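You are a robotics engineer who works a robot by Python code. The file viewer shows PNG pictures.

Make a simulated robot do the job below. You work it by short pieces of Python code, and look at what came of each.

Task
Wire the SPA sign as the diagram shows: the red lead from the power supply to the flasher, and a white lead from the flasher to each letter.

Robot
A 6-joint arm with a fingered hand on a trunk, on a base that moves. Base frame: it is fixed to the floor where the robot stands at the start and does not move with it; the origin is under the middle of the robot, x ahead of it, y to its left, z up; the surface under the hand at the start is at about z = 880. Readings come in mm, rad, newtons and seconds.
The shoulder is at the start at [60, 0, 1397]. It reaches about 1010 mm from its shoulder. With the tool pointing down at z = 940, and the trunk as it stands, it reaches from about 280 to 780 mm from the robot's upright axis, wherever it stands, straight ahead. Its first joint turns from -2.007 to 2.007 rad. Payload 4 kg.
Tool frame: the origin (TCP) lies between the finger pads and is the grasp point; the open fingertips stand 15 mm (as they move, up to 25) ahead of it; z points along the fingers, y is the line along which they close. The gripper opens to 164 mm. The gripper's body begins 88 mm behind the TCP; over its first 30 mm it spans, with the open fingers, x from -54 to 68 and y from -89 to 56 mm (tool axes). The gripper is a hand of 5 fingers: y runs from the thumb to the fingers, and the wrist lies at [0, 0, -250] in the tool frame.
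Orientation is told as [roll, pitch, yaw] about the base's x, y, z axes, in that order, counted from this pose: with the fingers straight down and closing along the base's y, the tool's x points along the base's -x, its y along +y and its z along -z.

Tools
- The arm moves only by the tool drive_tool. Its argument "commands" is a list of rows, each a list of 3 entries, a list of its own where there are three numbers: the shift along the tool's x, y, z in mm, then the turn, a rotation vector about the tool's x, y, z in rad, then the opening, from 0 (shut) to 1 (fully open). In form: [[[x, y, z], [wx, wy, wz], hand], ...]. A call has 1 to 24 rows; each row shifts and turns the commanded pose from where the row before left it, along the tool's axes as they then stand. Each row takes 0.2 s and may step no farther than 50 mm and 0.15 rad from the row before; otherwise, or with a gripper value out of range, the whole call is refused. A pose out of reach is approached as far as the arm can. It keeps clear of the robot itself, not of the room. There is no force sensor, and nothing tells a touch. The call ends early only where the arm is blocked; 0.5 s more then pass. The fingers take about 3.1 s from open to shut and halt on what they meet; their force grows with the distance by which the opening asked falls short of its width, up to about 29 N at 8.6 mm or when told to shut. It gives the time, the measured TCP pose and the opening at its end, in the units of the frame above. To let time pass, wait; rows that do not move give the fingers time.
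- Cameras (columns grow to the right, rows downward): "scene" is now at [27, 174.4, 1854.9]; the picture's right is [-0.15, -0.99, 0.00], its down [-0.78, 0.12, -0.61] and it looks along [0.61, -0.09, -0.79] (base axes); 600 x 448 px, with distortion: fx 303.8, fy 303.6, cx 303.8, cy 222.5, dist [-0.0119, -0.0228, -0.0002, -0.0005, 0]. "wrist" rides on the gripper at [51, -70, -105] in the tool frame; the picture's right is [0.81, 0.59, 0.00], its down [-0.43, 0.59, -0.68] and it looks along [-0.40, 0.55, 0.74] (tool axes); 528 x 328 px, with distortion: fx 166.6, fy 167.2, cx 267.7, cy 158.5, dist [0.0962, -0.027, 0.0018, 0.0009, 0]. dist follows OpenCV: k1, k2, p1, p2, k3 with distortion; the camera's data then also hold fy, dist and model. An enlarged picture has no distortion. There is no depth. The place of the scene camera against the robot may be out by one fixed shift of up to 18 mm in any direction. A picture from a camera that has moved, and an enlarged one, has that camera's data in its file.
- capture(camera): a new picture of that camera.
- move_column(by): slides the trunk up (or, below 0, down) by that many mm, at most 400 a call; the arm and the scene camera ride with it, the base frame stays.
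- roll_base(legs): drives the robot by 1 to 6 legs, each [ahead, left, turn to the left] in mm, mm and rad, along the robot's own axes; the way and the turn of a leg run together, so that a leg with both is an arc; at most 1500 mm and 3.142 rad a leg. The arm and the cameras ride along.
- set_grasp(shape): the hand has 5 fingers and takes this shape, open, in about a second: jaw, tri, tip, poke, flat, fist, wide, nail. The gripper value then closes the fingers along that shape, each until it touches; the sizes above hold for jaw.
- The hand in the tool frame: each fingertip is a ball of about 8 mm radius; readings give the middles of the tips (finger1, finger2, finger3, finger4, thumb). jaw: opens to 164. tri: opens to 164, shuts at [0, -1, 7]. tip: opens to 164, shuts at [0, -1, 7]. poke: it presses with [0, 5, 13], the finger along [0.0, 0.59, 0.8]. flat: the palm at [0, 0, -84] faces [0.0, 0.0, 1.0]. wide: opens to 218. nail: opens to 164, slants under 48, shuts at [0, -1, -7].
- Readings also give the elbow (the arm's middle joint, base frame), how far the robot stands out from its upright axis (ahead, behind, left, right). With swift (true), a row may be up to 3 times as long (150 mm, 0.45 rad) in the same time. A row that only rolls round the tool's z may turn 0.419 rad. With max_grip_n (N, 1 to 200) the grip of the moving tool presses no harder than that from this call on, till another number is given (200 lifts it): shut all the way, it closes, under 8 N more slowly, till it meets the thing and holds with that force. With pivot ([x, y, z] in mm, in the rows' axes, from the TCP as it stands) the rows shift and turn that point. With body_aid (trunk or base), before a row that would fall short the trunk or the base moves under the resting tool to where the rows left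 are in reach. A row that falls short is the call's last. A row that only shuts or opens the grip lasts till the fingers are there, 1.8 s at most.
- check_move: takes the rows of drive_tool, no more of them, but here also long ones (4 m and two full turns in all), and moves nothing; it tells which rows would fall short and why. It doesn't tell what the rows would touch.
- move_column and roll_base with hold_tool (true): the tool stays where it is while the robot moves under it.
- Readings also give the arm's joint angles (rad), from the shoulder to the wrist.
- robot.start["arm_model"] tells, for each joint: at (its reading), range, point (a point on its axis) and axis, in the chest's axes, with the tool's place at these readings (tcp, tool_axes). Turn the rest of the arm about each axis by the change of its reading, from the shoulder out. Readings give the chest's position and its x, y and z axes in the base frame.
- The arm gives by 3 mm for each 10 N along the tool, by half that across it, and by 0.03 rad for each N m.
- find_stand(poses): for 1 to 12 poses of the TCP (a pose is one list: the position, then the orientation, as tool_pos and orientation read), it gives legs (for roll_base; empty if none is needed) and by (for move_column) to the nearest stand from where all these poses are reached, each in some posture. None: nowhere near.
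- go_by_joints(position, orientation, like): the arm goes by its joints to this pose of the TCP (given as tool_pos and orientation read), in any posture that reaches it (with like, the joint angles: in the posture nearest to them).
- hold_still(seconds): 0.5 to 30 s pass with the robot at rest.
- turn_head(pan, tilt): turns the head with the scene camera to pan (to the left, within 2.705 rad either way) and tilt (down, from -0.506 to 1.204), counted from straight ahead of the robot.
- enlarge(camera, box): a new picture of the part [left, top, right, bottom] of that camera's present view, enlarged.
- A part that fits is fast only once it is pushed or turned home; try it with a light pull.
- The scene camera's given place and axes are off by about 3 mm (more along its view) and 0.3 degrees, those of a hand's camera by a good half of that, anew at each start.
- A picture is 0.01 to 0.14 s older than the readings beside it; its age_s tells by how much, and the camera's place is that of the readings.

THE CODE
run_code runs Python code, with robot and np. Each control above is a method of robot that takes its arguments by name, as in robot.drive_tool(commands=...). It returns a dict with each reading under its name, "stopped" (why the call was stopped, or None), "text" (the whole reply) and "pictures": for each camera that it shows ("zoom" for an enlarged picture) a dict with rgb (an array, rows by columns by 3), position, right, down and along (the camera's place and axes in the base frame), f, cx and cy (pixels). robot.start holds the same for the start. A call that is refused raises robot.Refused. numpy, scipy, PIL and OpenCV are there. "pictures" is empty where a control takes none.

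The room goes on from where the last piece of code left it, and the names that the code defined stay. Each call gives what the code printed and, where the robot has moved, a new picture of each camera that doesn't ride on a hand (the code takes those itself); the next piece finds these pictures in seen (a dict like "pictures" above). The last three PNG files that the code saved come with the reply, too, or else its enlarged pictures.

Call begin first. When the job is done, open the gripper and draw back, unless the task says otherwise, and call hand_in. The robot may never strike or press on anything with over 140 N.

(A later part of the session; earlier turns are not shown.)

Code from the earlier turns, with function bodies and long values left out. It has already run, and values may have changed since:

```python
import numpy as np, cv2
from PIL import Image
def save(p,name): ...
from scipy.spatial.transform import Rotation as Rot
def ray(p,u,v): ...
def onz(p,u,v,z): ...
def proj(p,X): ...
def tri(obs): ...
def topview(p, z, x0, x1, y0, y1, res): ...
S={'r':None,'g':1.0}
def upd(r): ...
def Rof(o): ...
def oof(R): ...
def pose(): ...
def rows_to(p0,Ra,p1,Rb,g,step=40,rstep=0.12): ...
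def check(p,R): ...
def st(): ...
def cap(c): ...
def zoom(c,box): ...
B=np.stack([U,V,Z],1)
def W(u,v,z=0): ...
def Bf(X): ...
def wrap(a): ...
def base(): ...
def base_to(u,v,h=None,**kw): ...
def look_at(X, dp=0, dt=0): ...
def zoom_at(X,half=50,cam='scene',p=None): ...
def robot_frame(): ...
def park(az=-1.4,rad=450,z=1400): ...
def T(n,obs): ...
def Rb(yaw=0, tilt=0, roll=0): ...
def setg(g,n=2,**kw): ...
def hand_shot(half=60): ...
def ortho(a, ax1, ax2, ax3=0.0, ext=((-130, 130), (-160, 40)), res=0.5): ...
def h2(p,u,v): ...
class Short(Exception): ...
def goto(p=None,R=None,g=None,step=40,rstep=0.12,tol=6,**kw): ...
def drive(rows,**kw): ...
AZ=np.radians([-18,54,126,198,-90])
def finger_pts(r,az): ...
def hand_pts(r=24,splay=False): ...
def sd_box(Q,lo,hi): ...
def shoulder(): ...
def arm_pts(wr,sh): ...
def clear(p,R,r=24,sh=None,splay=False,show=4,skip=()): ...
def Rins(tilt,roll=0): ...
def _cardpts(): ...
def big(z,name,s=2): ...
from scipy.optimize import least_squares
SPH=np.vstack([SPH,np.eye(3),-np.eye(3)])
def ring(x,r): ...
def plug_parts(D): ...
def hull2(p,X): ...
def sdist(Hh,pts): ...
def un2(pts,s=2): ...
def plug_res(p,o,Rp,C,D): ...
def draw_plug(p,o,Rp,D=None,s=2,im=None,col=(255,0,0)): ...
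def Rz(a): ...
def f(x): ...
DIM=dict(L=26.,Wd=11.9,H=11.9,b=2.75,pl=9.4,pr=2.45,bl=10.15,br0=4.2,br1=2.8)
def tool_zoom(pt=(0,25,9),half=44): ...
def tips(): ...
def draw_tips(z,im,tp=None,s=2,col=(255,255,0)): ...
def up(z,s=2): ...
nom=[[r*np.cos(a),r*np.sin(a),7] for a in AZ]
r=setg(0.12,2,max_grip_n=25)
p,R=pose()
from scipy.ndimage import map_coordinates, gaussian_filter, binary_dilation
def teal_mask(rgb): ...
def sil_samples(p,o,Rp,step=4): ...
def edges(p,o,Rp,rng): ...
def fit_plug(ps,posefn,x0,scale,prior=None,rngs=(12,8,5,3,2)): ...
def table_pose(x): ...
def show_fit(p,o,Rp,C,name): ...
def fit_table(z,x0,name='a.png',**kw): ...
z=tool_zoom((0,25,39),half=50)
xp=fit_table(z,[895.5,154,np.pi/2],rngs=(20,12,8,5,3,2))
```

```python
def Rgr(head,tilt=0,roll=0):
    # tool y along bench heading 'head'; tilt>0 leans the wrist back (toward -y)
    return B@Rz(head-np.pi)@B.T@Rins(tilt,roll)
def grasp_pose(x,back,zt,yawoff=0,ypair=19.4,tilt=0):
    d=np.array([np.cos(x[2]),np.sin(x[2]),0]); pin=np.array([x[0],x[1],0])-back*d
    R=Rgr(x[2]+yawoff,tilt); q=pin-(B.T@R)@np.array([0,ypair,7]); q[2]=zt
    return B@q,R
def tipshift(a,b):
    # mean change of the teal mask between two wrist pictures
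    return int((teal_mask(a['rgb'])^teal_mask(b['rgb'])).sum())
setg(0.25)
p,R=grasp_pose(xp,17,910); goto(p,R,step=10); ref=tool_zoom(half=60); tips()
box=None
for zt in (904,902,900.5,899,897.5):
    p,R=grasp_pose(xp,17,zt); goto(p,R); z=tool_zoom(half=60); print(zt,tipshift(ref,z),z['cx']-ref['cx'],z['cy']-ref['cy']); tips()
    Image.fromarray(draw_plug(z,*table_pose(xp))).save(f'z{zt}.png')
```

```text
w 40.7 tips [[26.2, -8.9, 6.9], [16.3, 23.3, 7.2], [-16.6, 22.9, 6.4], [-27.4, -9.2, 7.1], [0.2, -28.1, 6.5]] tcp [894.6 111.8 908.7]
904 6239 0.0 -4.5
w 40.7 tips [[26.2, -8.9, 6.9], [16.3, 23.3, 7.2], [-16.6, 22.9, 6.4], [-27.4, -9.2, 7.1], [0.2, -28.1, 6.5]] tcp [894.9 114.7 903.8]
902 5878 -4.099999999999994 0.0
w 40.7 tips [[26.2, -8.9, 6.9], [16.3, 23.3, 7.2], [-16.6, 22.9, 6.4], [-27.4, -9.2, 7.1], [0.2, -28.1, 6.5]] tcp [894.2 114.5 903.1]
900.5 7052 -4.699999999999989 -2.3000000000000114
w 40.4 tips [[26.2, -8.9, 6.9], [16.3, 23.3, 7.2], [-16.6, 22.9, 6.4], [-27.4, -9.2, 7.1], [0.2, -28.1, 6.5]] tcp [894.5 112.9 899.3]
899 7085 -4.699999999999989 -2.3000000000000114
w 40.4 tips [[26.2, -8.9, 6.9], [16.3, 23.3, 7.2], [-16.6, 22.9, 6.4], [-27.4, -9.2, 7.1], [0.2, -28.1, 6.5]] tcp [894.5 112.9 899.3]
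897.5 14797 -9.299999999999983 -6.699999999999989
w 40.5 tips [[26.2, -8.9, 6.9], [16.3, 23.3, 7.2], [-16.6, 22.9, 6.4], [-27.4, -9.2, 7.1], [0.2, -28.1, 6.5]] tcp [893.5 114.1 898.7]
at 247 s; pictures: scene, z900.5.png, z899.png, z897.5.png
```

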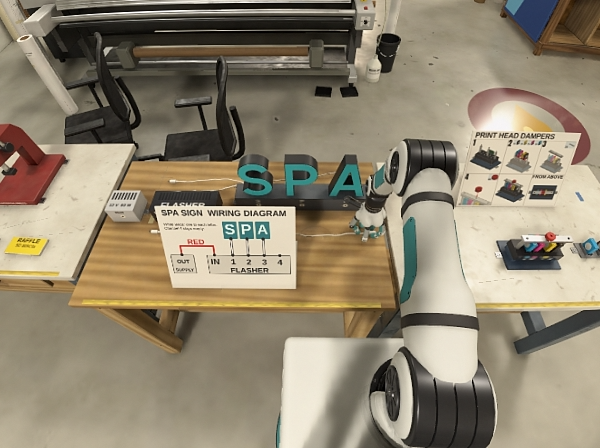

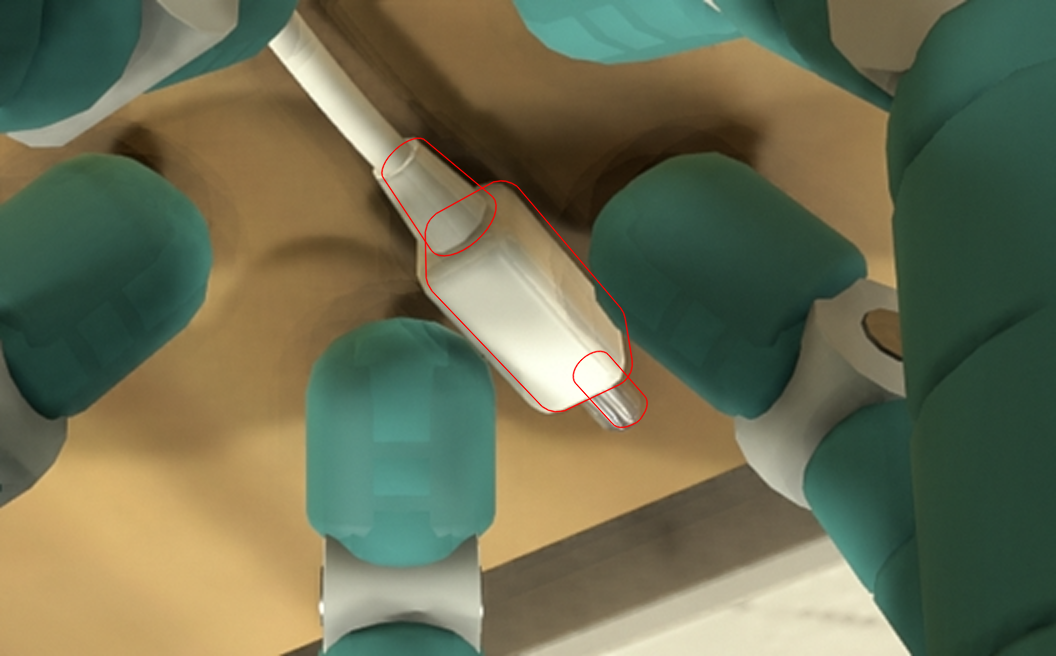

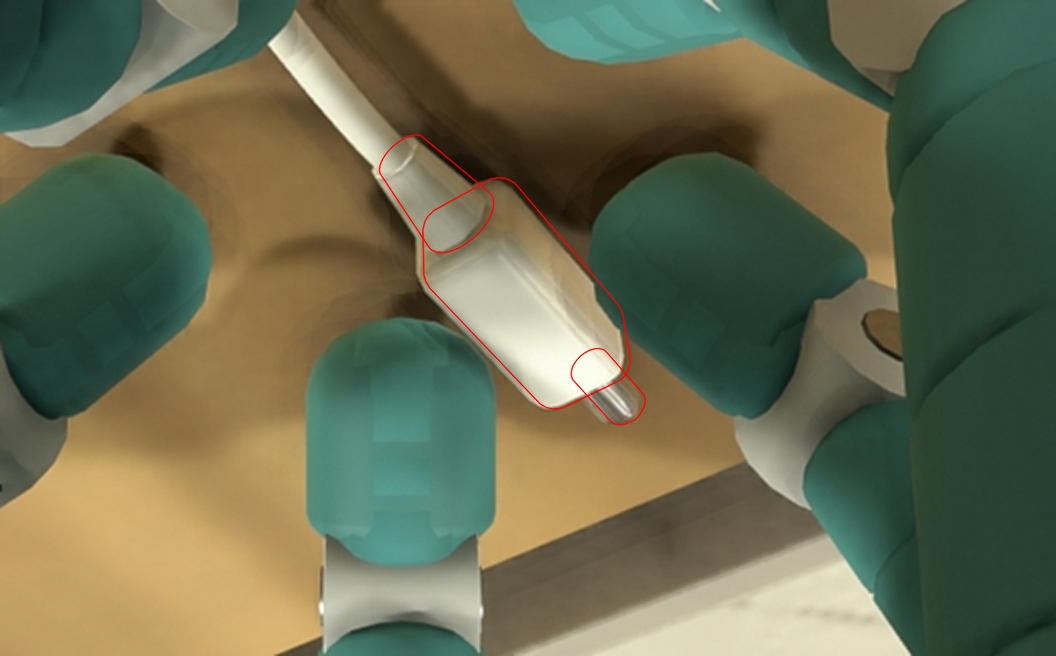

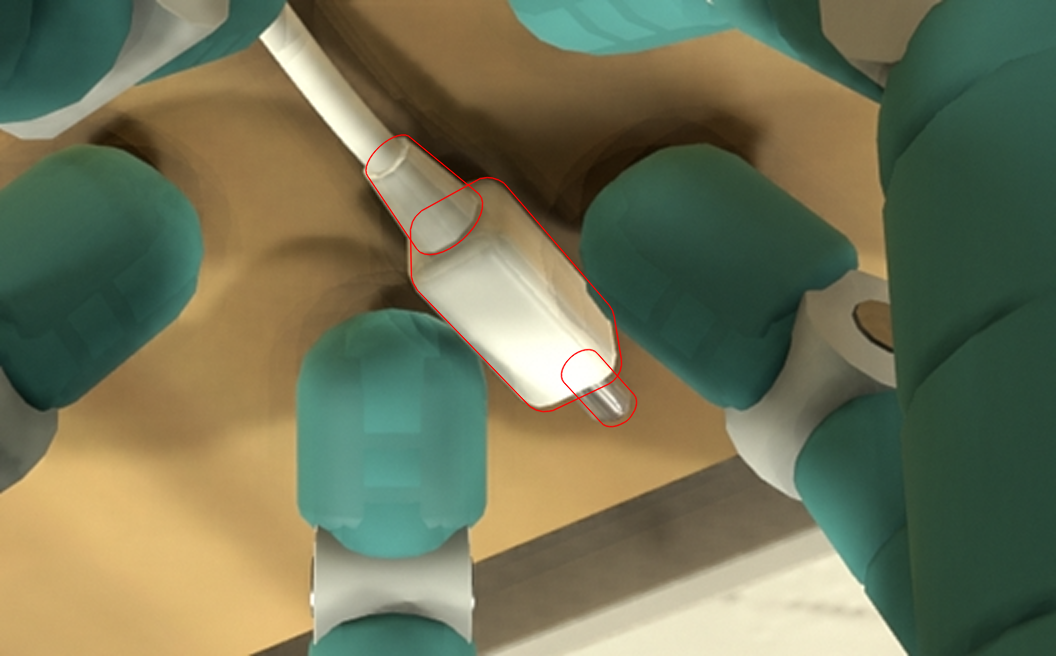

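```python
r=robot.capture(camera='wrist'); print([k for k in r], r['text'][:200])
w=r['pictures']['wrist']; p,R=pose(); print(R.T@(w['position']-p),R.T@w['right'],R.T@w['down'],R.T@w['along'])
p0=robot.start; 
az=np.radians(-54); el=np.arcsin(0.6795)
CAMR=np.array([np.cos(az+np.pi/2),np.sin(az+np.pi/2),0]); CAMA=np.array([-np.cos(az)*np.sin(el),-np.sin(az)*np.sin(el),np.cos(el)]); CAMD=np.cross(CAMA,CAMR)
CAMP=np.array([51.0,-70.1,-105.1]); print(CAMR,CAMD,CAMA)
def to_tool(z):
    t=dict(z); Rc=np.stack([z['right'],z['down'],z['along']],1); Rt=np.stack([CAMR,CAMD,CAMA],1)
    Rw=Rot.from_matrix(Rc@Rt.T).as_matrix(); t['tool']=(np.asarray(z['position'])-Rw@CAMP,Rw); t['world']=z
    t['position']=CAMP;t['right']=CAMR;t['down']=CAMD;t['along']=CAMA; t['tips']=S['r']['fingertips']; return t
def tz(box=(238,132,326,187)): return to_tool(zoom('wrist',box))
def rel(d=(0,0,0),w=(0,0,0),frame='tool',step=5,rstep=0.05,g=None,**kw):
    # relative move of the commanded pose; frame 'tool' or 'bench'
    d=np.array(d,float); w=np.array(w,float)
    if g is not None: S['g']=g
    if frame=='bench': Rq=B.T@pose()[1]; d=Rq.T@d; w=Rq.T@w
    return drive(rows_to(np.zeros(3),np.eye(3),d,Rot.from_rotvec(w).as_matrix(),S['g'],step,rstep),**kw)
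def hand_pose(x):
    # plug in the tool frame: front-face centre, yaw (about z), pitch (pin toward +z), roll
    return np.array(x[:3]),Rz(np.pi/2+x[3])@Rot.from_euler('y',-x[4]).as_matrix()@Rot.from_euler('x',x[5]).as_matrix()
def fit_hand(t,x0,name='a.png',sig=(2,20,2,0.3,0.5,0.3),**kw):
    x0=np.array(x0,float)
    def prior(x):
        o,Rp=hand_pose(x); a=Rp[:,0]; s=(o[1]-PINCH[1])/a[1]; c=o-s*a
        return np.array([(c[0]-PINCH[0])/0.7,(c[2]-PINCH[2])/2.0,x[5]/0.3])
    x,Cs,q=fit_plug(t,hand_pose,x0,[1,1,1,.04,.04,.04],prior=prior,**kw); o,Rp=hand_pose(x)
    if name: show_fit(t,o,Rp,Cs[0],name)
    print('in hand',x,'tip',o+DIM['pl']*Rp[:,0],q); return x
PINCH=np.array([0,19.5,11.5])
t=tz(); xh=fit_hand(t,[0,37,11.5,0,0,0],'a.png')
setg(0.2,2,max_grip_n=200); tips(); t=tz(); xh=fit_hand(t,xh,'b.png')
setg(0.15,2); tips(); t=tz(); xh=fit_hand(t,xh,'c.png')
```

```text
['stopped', 'text', 'taken', 'pictures'] taken
[  50.407  -70.776 -103.87 ] [ 0.809  0.588 -0.   ] [-0.433  0.596 -0.677] [-0.398  0.547  0.736]
[0.809 0.588 0.   ] [-0.431  0.594 -0.679] [-0.399  0.55   0.734]
in hand [-1.737 38.328 13.469  0.003  0.009  0.004] tip [-1.767 47.727 13.553] (116, 0.19731921319534756)
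w 32.8 tips [[20.6, -7.8, 6.6], [13.6, 19.7, 6.0], [-14.5, 19.2, 6.6], [-21.0, -7.1, 5.5], [0.1, -22.2, 7.2]] tcp [893.2 114.6 898.2]
in hand [ 5.177 23.57  -0.881  0.132  0.296 -0.319] tip [ 3.995 32.483  1.861] (48, 0.45244361959043433)
w 23.8 tips [[19.6, -7.0, 7.3], [12.8, 17.3, 7.9], [-13.3, 20.1, 8.9], [-20.0, -6.4, 6.3], [0.0, -17.7, 5.4]] tcp [892.1 113.7 899.1]
in hand [ 4.467 19.944 -1.77   0.14   0.201 -0.32 ] tip [ 3.181 29.065  0.104] (42, 0.25455624463553783)
at 250 s; pictures: scene, a.png, b.png, c.png
```

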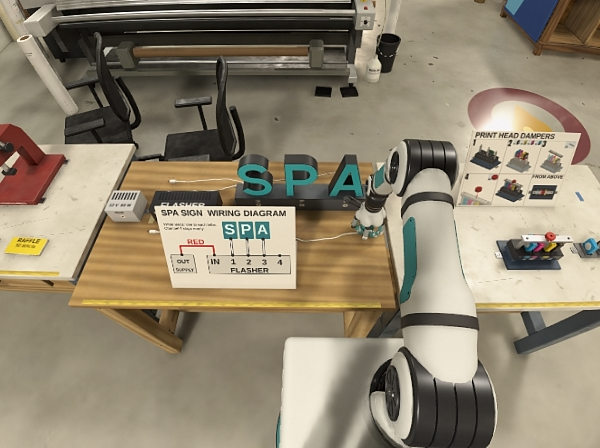

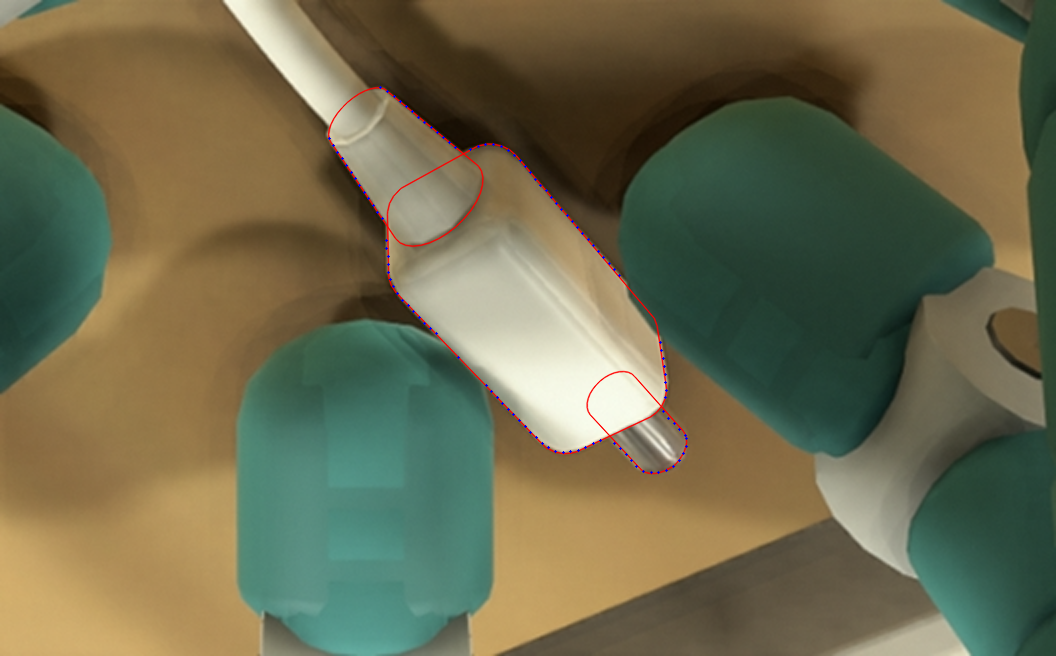

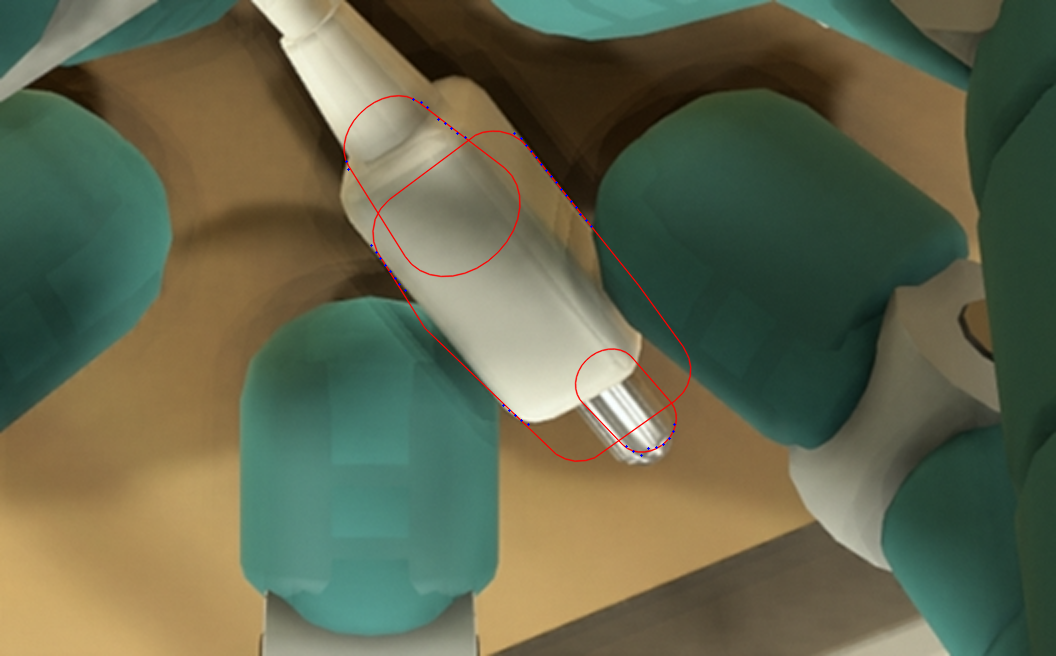

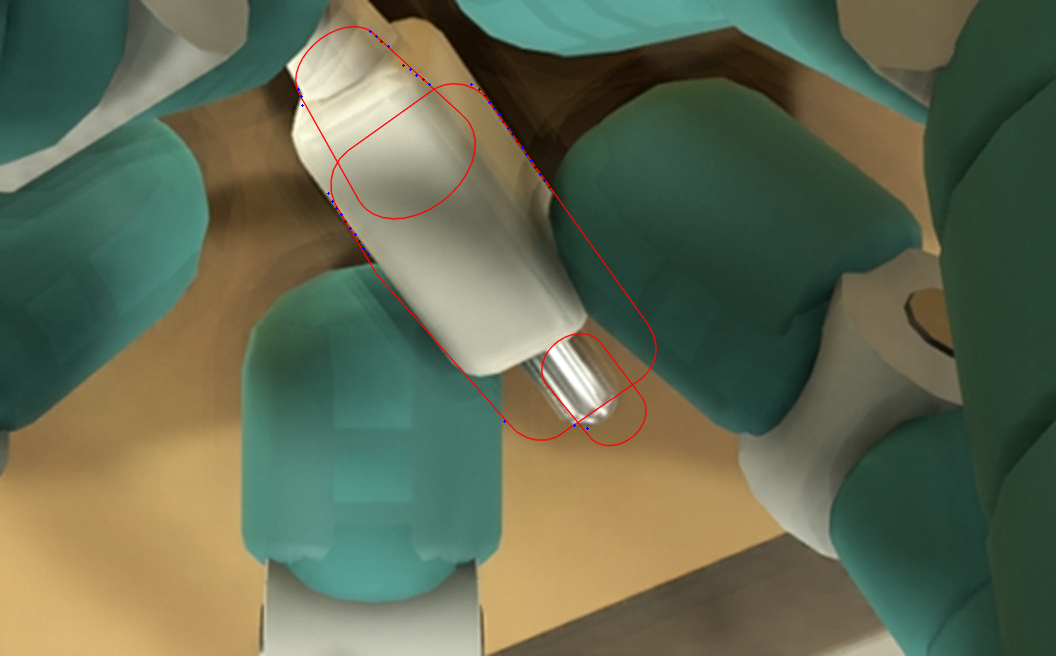

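```python
def fit_clicks(p,C,posefn,x0,scale,prior=None):
    C={k:un2(v) for k,v in C.items()}
    f=lambda y: np.r_[plug_res(p,*posefn(y),C,DIM),prior(y) if prior else []]
    s=least_squares(f,x0,x_scale=scale); print('clickfit',s.x,np.abs(s.fun).max()); return s.x
SC6=[1,1,1,.04,.04,.04]
x=fit_clicks(t,dict(body=[(293,135),(330,195),(372,263),(455,368),(480,376),(520,362),(586,325),(548,185),(490,100),(440,28),(415,17)],pin=[(524,362),(560,412),(590,425),(617,405),(583,340)]),hand_pose,[0,30,5,0,-0.3,0],SC6)
xh=fit_hand(t,x,'a.png',rngs=(4,3,2))
big(zoom_at(W(895,130,895),50),'b.png')
```

```text
clickfit [-0.182 23.82   8.138  0.027 -0.209 -1.523] 2.1563277902341014
in hand [-0.29  23.834  8.382  0.027 -0.201 -1.541] tip [-0.535 33.041  6.501] (90, 0.10246270712518231)
at 252 s; pictures: a.png, b.png
```

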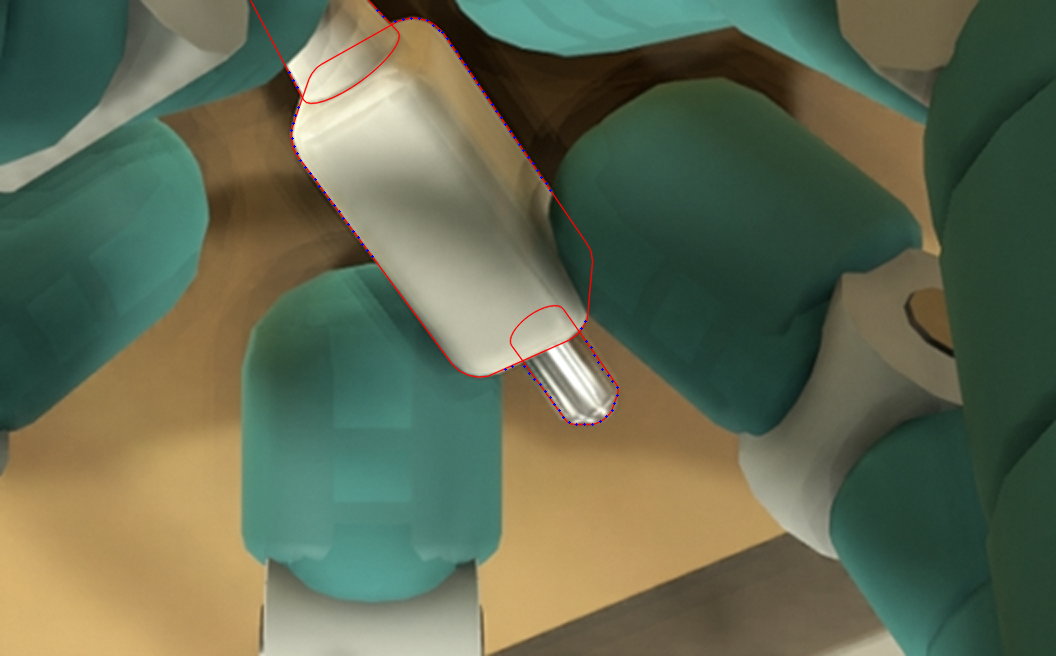

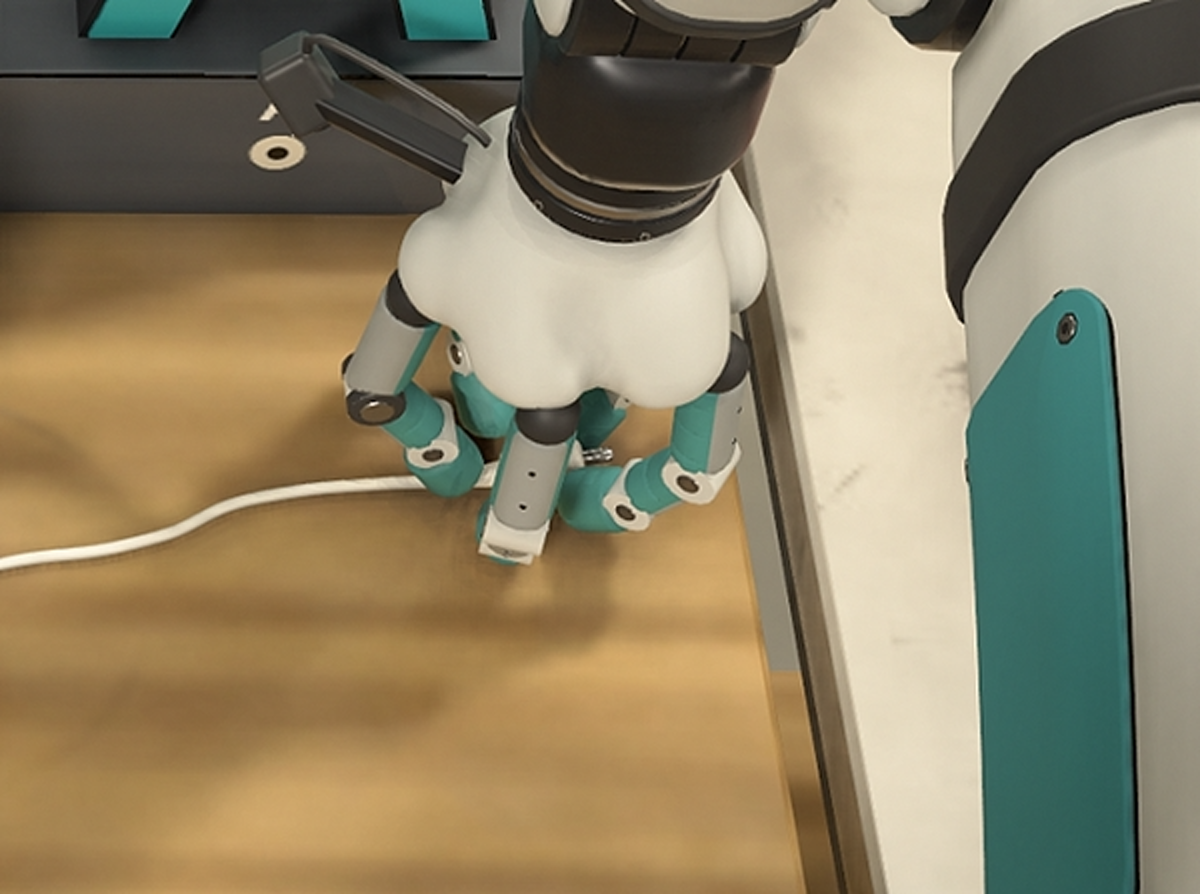

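```python
xh[5]+=np.pi/2; PINCH=np.array([0,19.,9.])
rel((0,0,-25),step=8); tips(); t=tz(); xh=fit_hand(t,xh,'a.png')
upd(robot.hold_still(seconds=3)); tips(); t=tz(); xh=fit_hand(t,xh,'b.png')
big(zoom_at(W(895,100,905),50),'c.png')
```

```text
w 25.1 tips [[19.2, -7.5, 7.4], [11.5, 17.2, 7.1], [-12.7, 16.4, 7.2], [-19.3, -6.1, 6.0], [0.3, -21.4, 6.8]] tcp [892.6 114.4 922.6]
in hand [-0.465 21.011  7.236  0.033 -0.305  0.015] tip [-0.757 29.972  4.414] (81, 0.2514268646931922)
w 25.1 tips [[19.2, -7.5, 7.4], [11.5, 17.2, 7.1], [-12.1, 16.9, 7.4], [-19.3, -6.1, 6.0], [0.3, -21.4, 6.8]] tcp [892.5 114.3 922.5]
in hand [-0.024 21.098  7.466  0.006 -0.318 -0.005] tip [-0.075 30.026  4.526] (79, 0.23616412969817718)
at 256 s; pictures: scene, a.png, b.png, c.png
```

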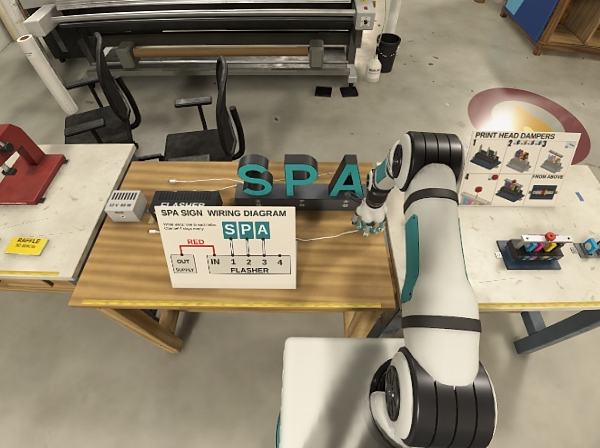

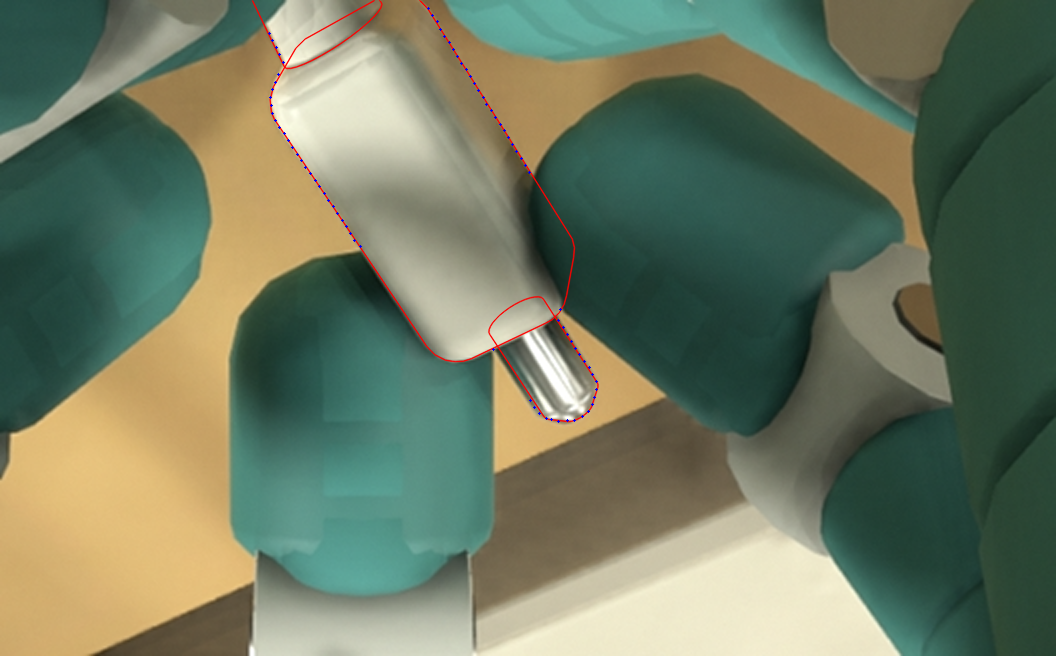

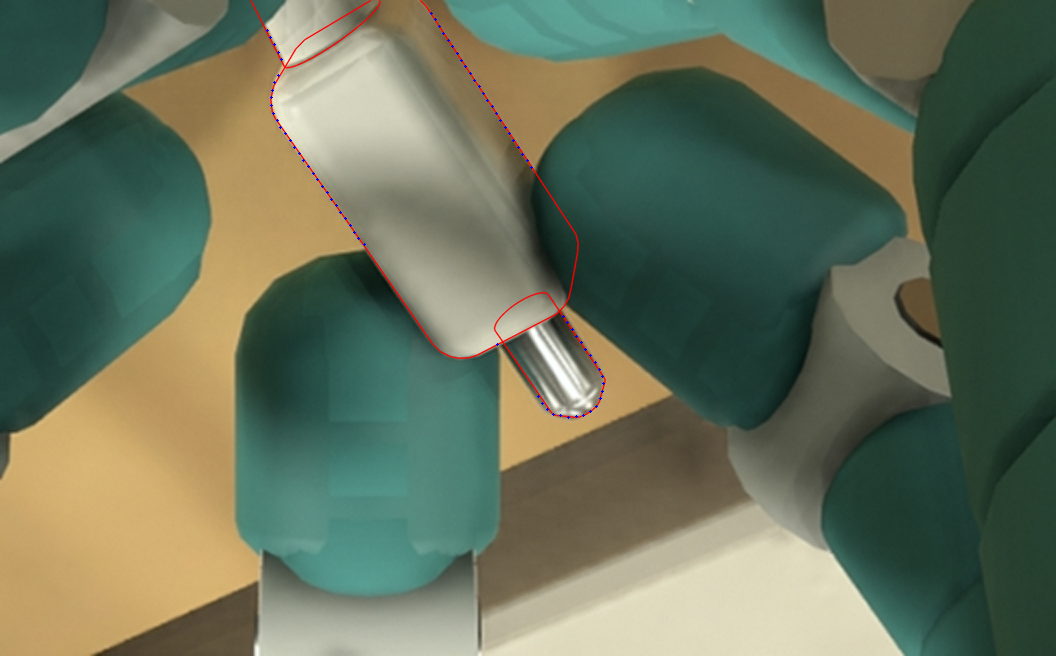

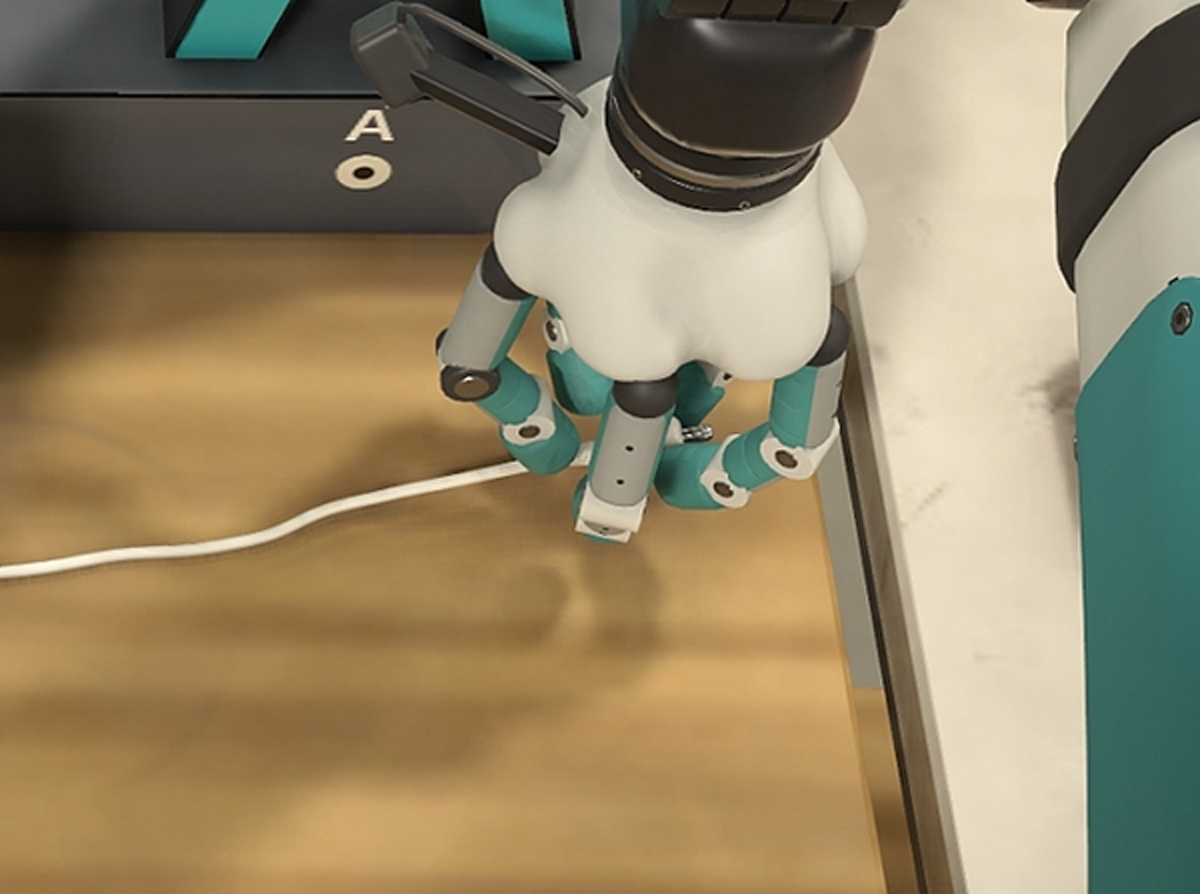

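```python
PINCH=np.array([0,19.,11.])
rel((0,0,23),step=6); setg(0.3); rel((0,0,-26),step=9)
z=tool_zoom((0,20,39),half=50)
xp=fit_table(z,[892,137,np.pi/2+0.03],rngs=(25,15,8,5,3,2))
```

```text
plug [887.815 136.027   1.655] (121, 0.1947301168928976)
at 260 s; pictures: scene, a.png
```

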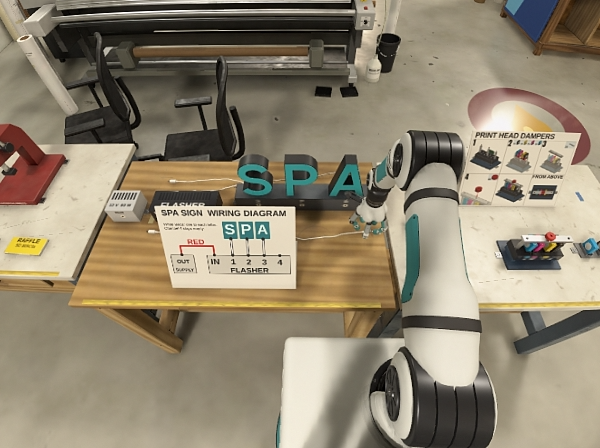

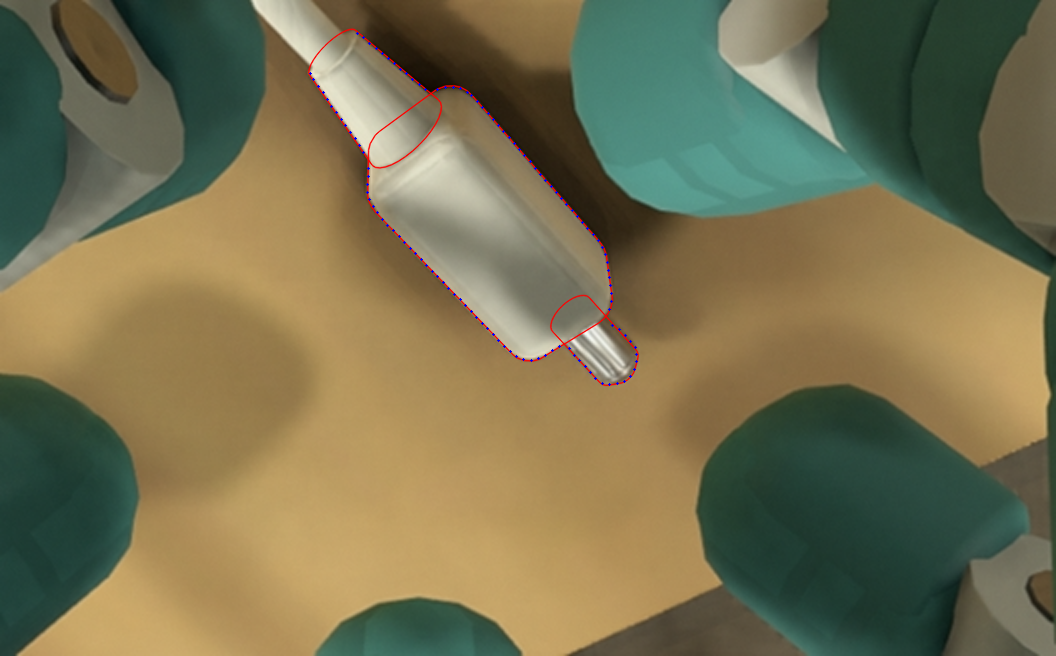

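```python
def grasp_pose(x,back,h,yawoff=0,ypair=20,tilt=0):
    # h: height of the pair's ball centres above the table
    d=np.array([np.cos(x[2]),np.sin(x[2]),0]); pin=np.array([x[0],x[1],880+h])-back*d
    R=Rgr(x[2]+yawoff,tilt); return B@(pin-(B.T@R)@np.array([0,ypair,7])),R
def world_to_hand(o,Rp,t):
    p,R=t['tool']; oo=R.T@(o-p); a=R.T@Rp[:,0]
    return np.array([*oo,wrap(np.arctan2(a[1],a[0])-np.pi/2),np.arcsin(a[2]),0])
def fit_hand(t,x0,name='a.png',multi=False,pw=1.0,**kw):
    x0=np.array(x0,float)
    def prior(x):
        o,Rp=hand_pose(x); a=Rp[:,0]; s=(o[1]-PINCH[1])/a[1]; c=o-s*a
        return pw*np.array([(c[0]-PINCH[0])/1.0,(c[2]-PINCH[2])/2.5,x[5]/0.3])
    starts=[x0]+([x0+[0,dy,dz,0,dp,0] for dy in (-10,-5,5) for dz,dp in ((0,0),(-3,-0.2))] if multi else [])
    best=None
    for s0 in starts:
        try: x,Cs,q=fit_plug(t,hand_pose,s0,SC6,prior=prior,**kw)
        except Exception as e: continue
        sc=(np.abs(plug_res(t,*hand_pose(x),Cs[0],DIM))<0.7).sum()
        if best is None or sc>best[0]: best=(sc,x,Cs,q)
        if sc>70: break
    sc,x,Cs,q=best; o,Rp=hand_pose(x)
    if name: show_fit(t,o,Rp,Cs[0],name)
    print('in hand',x,'tip',o+DIM['pl']*Rp[:,0],sc,q); return x
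setg(0.27)
p,R=grasp_pose(xp,19,25,tilt=-0.15); goto(p,R,step=10)
p,R=grasp_pose(xp,19,9.5,tilt=-0.15); goto(p,R,step=5); tips()
t=tz(); xh=fit_hand(t,world_to_hand(*table_pose(xp),t),None,pw=0.1)
log=[]
for i,g in enumerate([0.235,0.21,0.185]):
    setg(g,1,max_grip_n=5); tips(); t=tz(); log.append(t); xh=fit_hand(t,xh,'abc'[i]+'.png',multi=True,pw=0.3)
```

```text
w 44.1 tips [[27.6, -9.2, 6.7], [17.2, 24.0, 5.7], [-17.1, 23.6, 5.8], [-29.3, -8.8, 6.4], [0.1, -30.2, 7.1]] tcp [891.   99.1 899.3]
in hand [-0.302 38.511  8.488 -0.005 -0.151  0.025] tip [-0.251 47.804  7.074] 135 (144, 0.21466398504056647)
w 39.4 tips [[23.7, -8.3, 5.9], [16.4, 21.1, 4.9], [-14.9, 20.1, 4.4], [-24.1, -8.2, 4.4], [-0.1, -25.9, 5.7]] tcp [891.3  98.9 898.8]
in hand [ 0.532 37.859  8.171 -0.004 -0.151  0.023] tip [ 0.568 47.152  6.759] 99 (106, 0.08217115362820868)
w 34.2 tips [[23.5, -7.2, 5.5], [14.7, 20.2, 5.8], [-14.7, 19.9, 6.6], [-22.9, -7.3, 5.3], [-0.1, -24.6, 7.2]] tcp [891.3  98.9 898.8]
in hand [ 0.376 36.891  8.367 -0.016 -0.149  0.019] tip [ 0.524 46.186  6.975] 98 (105, 0.16058241520830052)
w 30.9 tips [[17.3, -5.7, 2.5], [13.1, 14.8, 4.5], [-12.3, 15.6, 5.0], [-15.3, -4.8, 4.7], [0.2, -19.2, 5.2]] tcp [891.3  98.9 898.8]
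in hand [ 0.467 32.852  6.508 -0.006 -0.162 -0.004] tip [ 0.524 42.128  4.987] 86 (92, 0.21810597309551957)
at 265 s; pictures: scene, a.png, b.png, c.png
```

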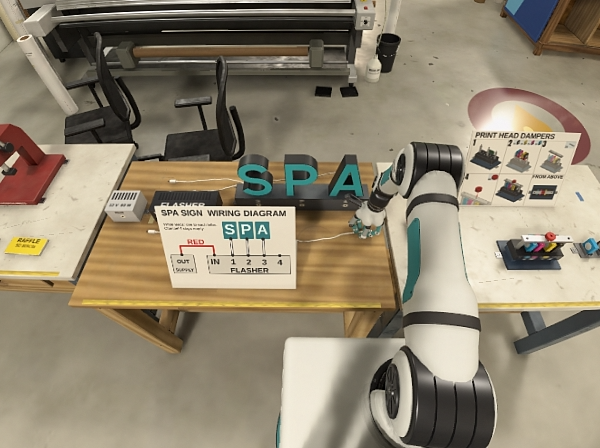

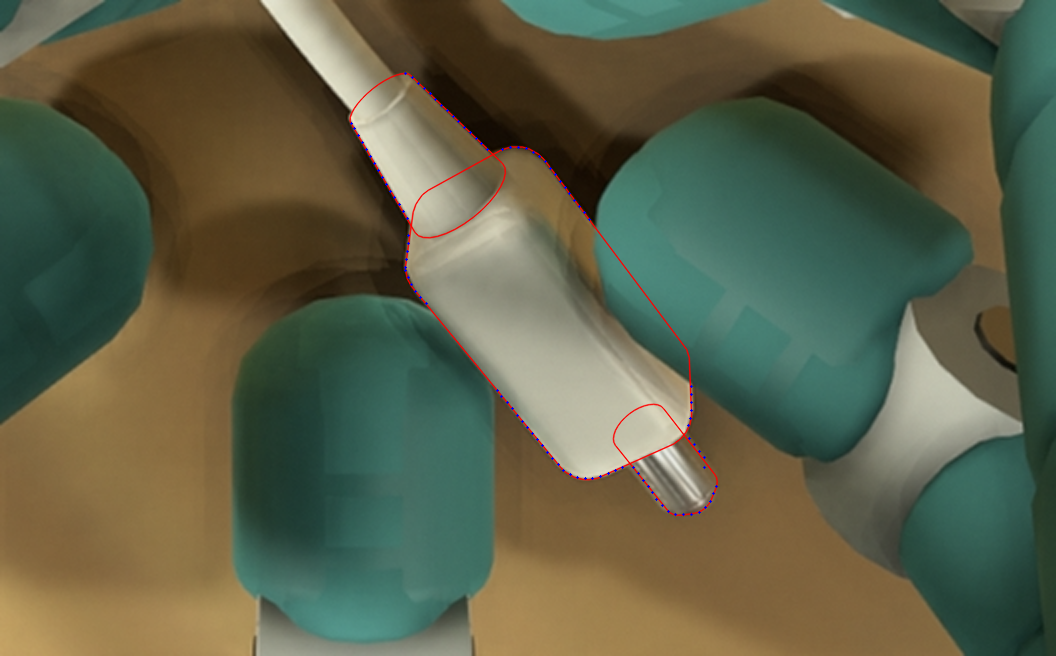

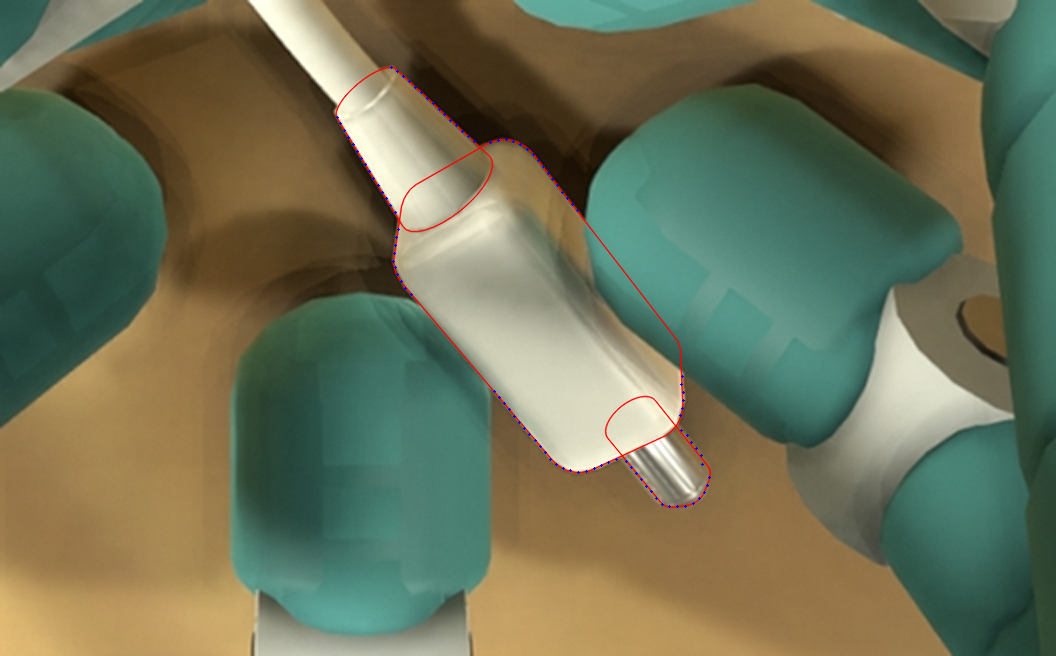

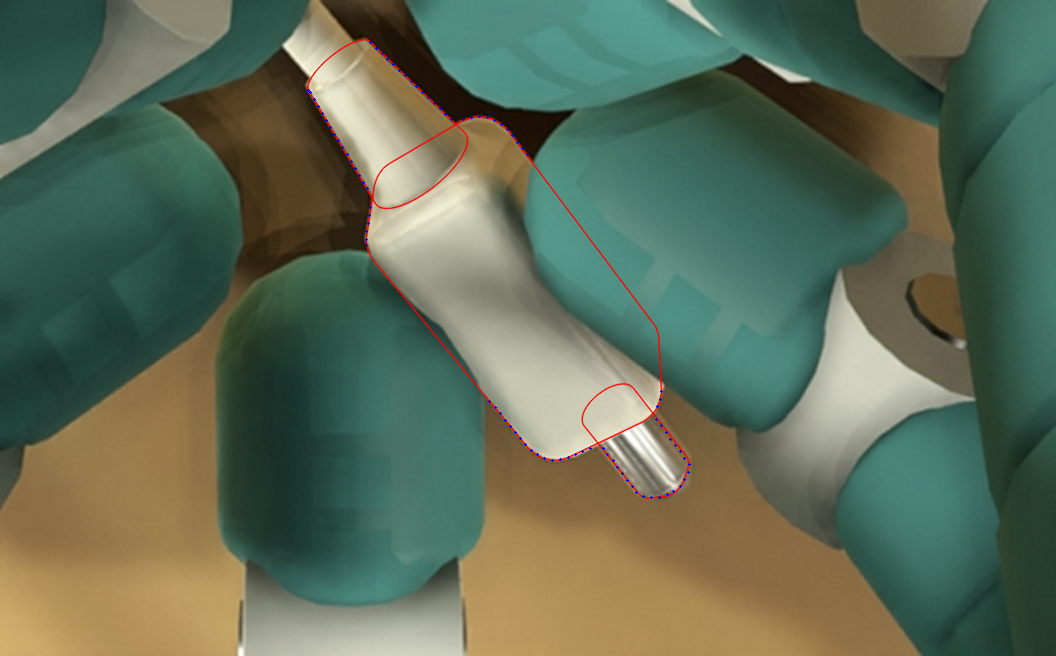

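```python
PINCH=np.array([0,16.,9.])
rel((0,0,25),frame='bench',step=6); tips(); t=tz(); xh=fit_hand(t,xh,'a.png',multi=True,pw=0.3)
for i,F in enumerate([10,20]):
    setg(0.185,2,max_grip_n=F); tips(); t=tz(); xh=fit_hand(t,xh,'bc'[i]+'.png',multi=True,pw=0.3)
```

```text
w 28.5 tips [[22.1, -6.8, 7.3], [14.1, 19.2, 6.8], [-14.4, 19.1, 6.4], [-21.1, -6.9, 7.4], [-0.7, -23.1, 7.7]] tcp [891.3  99.  923.3]
in hand [  8.037  17.484 -14.534  -0.034  -0.302   0.459] tip [  8.346  26.453 -17.33 ] 25 (28, 0.3074118523239275)
w 28.5 tips [[22.1, -6.8, 7.3], [14.1, 19.2, 6.8], [-14.4, 19.1, 6.4], [-21.1, -6.9, 7.4], [-0.7, -23.1, 7.7]] tcp [891.3  98.9 923.2]
in hand [ 11.054  12.124 -23.596  -0.037  -0.344   0.471] tip [ 11.379  20.968 -26.766] 31 (36, 0.2532256678324895)
w 28.5 tips [[22.1, -6.8, 7.3], [14.1, 19.2, 6.8], [-14.4, 19.1, 6.4], [-21.1, -6.9, 7.4], [-0.7, -23.1, 7.7]] tcp [891.3  98.9 923.1]
in hand [ 13.793   6.773 -29.148   0.019  -0.165   0.759] tip [ 13.621  16.044 -30.693] 31 (35, 0.2636892820793407)
at 268 s; pictures: scene, a.png, b.png, c.png
```

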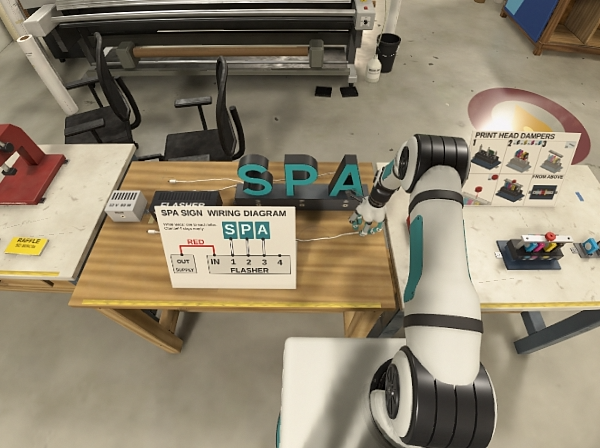

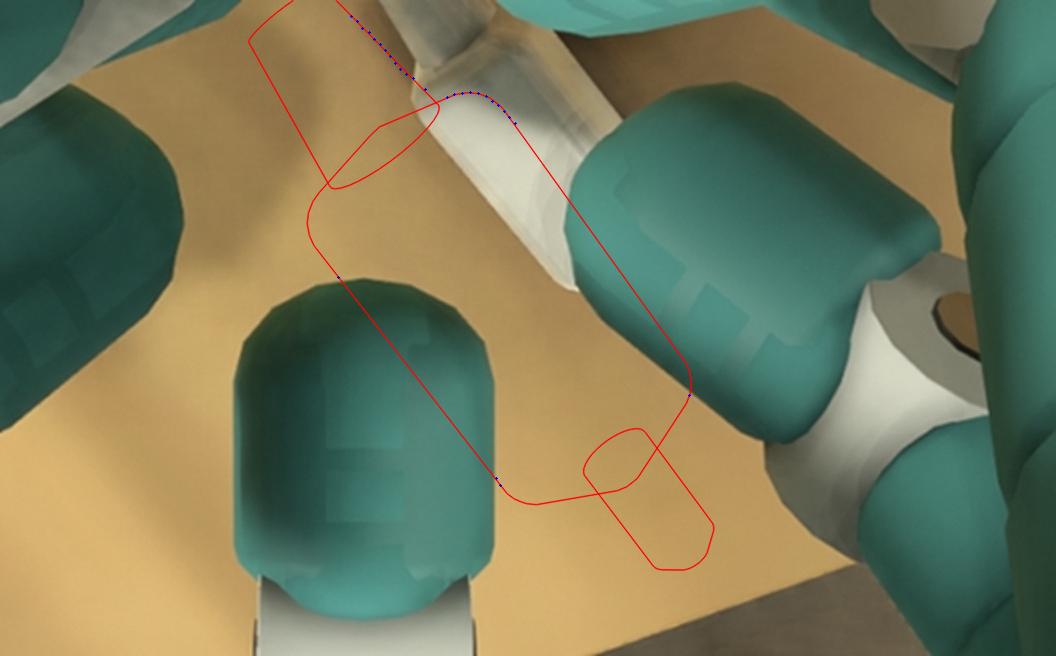

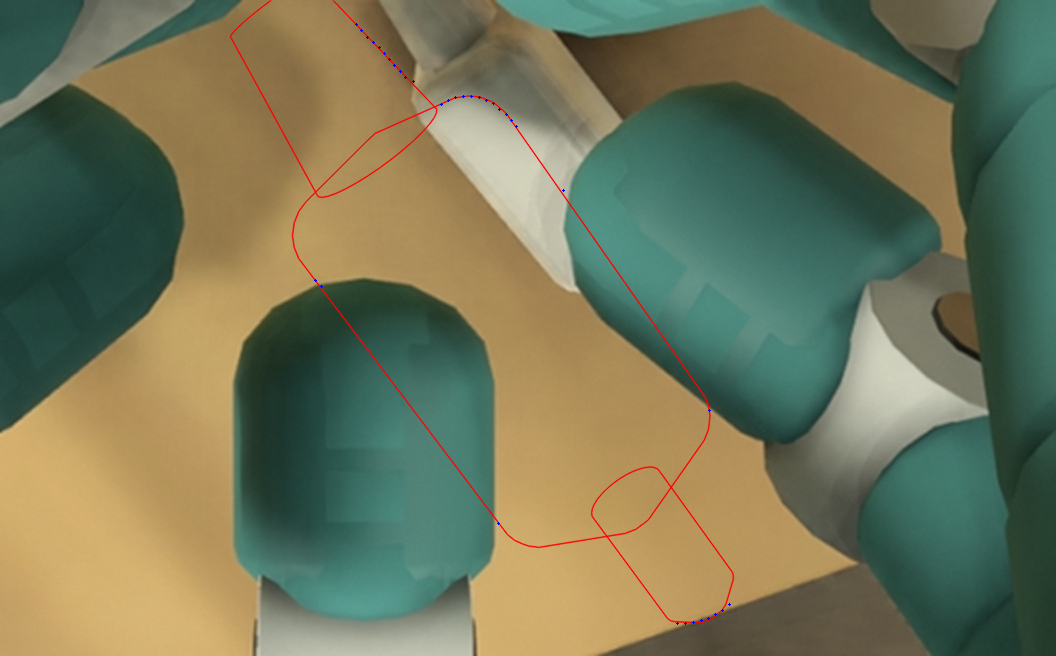

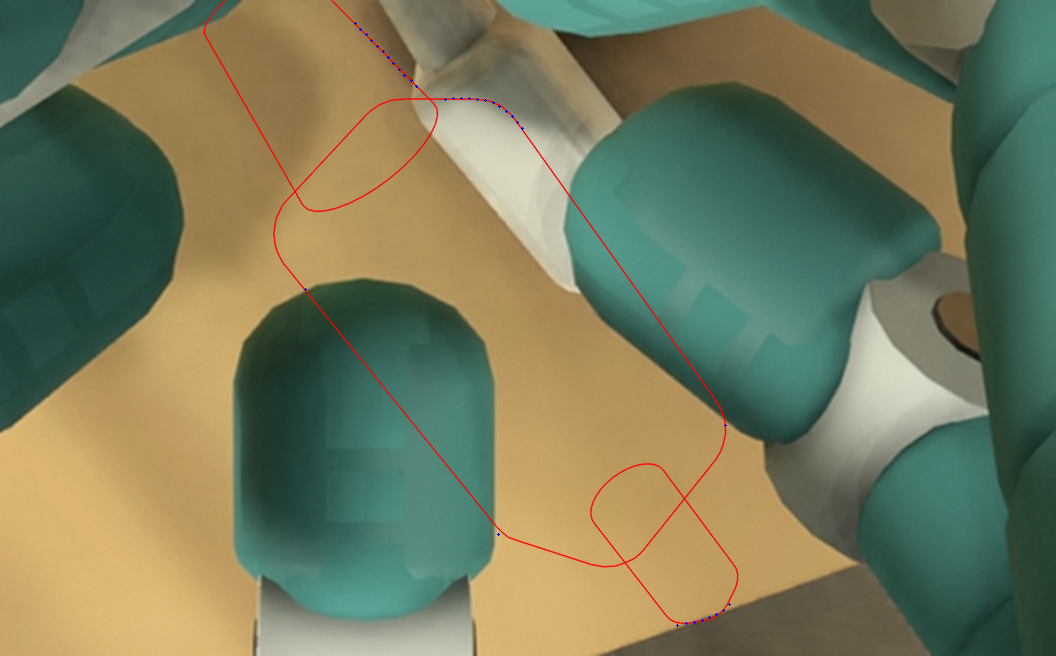

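```python
setg(0.3,max_grip_n=200)
z=tool_zoom((0,25,36),half=50)
xp=fit_table(z,xp+[0,-5,0],None or 'a.png',rngs=(25,15,8,5,3,2))
setg(0.27)
p,R=grasp_pose(xp,22,25,tilt=-0.08); goto(p,R,step=10)
p,R=grasp_pose(xp,22,10.5,tilt=-0.08); goto(p,R,step=5); tips()
t=tz(); xh=fit_hand(t,world_to_hand(*table_pose(xp),t),None,pw=0.1)
setg(0.0,2,max_grip_n=10); tips(); t=tz(); xh=fit_hand(t,xh+[0,-6,0,0,0,0],'b.png',multi=True,pw=0.3)
big(zoom_at(W(895,100,905),50),'c.png')
```

```text
plug [886.667 133.192   1.686] (109, 0.24762818852210175)
w 44.0 tips [[28.3, -10.0, 6.7], [18.1, 23.4, 6.4], [-17.8, 24.6, 6.8], [-29.0, -9.1, 5.7], [0.3, -29.7, 6.1]] tcp [891.   92.9 898.1]
in hand [-1.698 43.346  9.748  0.003 -0.083  0.012] tip [-1.723 52.714  8.97 ] 115 (126, 0.2253947358956322)
w 0.0 tips [[4.5, 3.8, 8.1], [9.2, 14.3, 3.7], [-8.4, 13.2, 3.4], [-4.0, 3.8, 7.8], [-0.3, -4.9, 8.2]] tcp [891.8  91.2 898.8]
in hand [ 0.693 29.826  7.203  0.124  0.165  0.611] tip [-0.452 39.026  8.749] 26 (40, 0.5611892291402107)
at 275 s; pictures: scene, a.png, b.png, c.png
```

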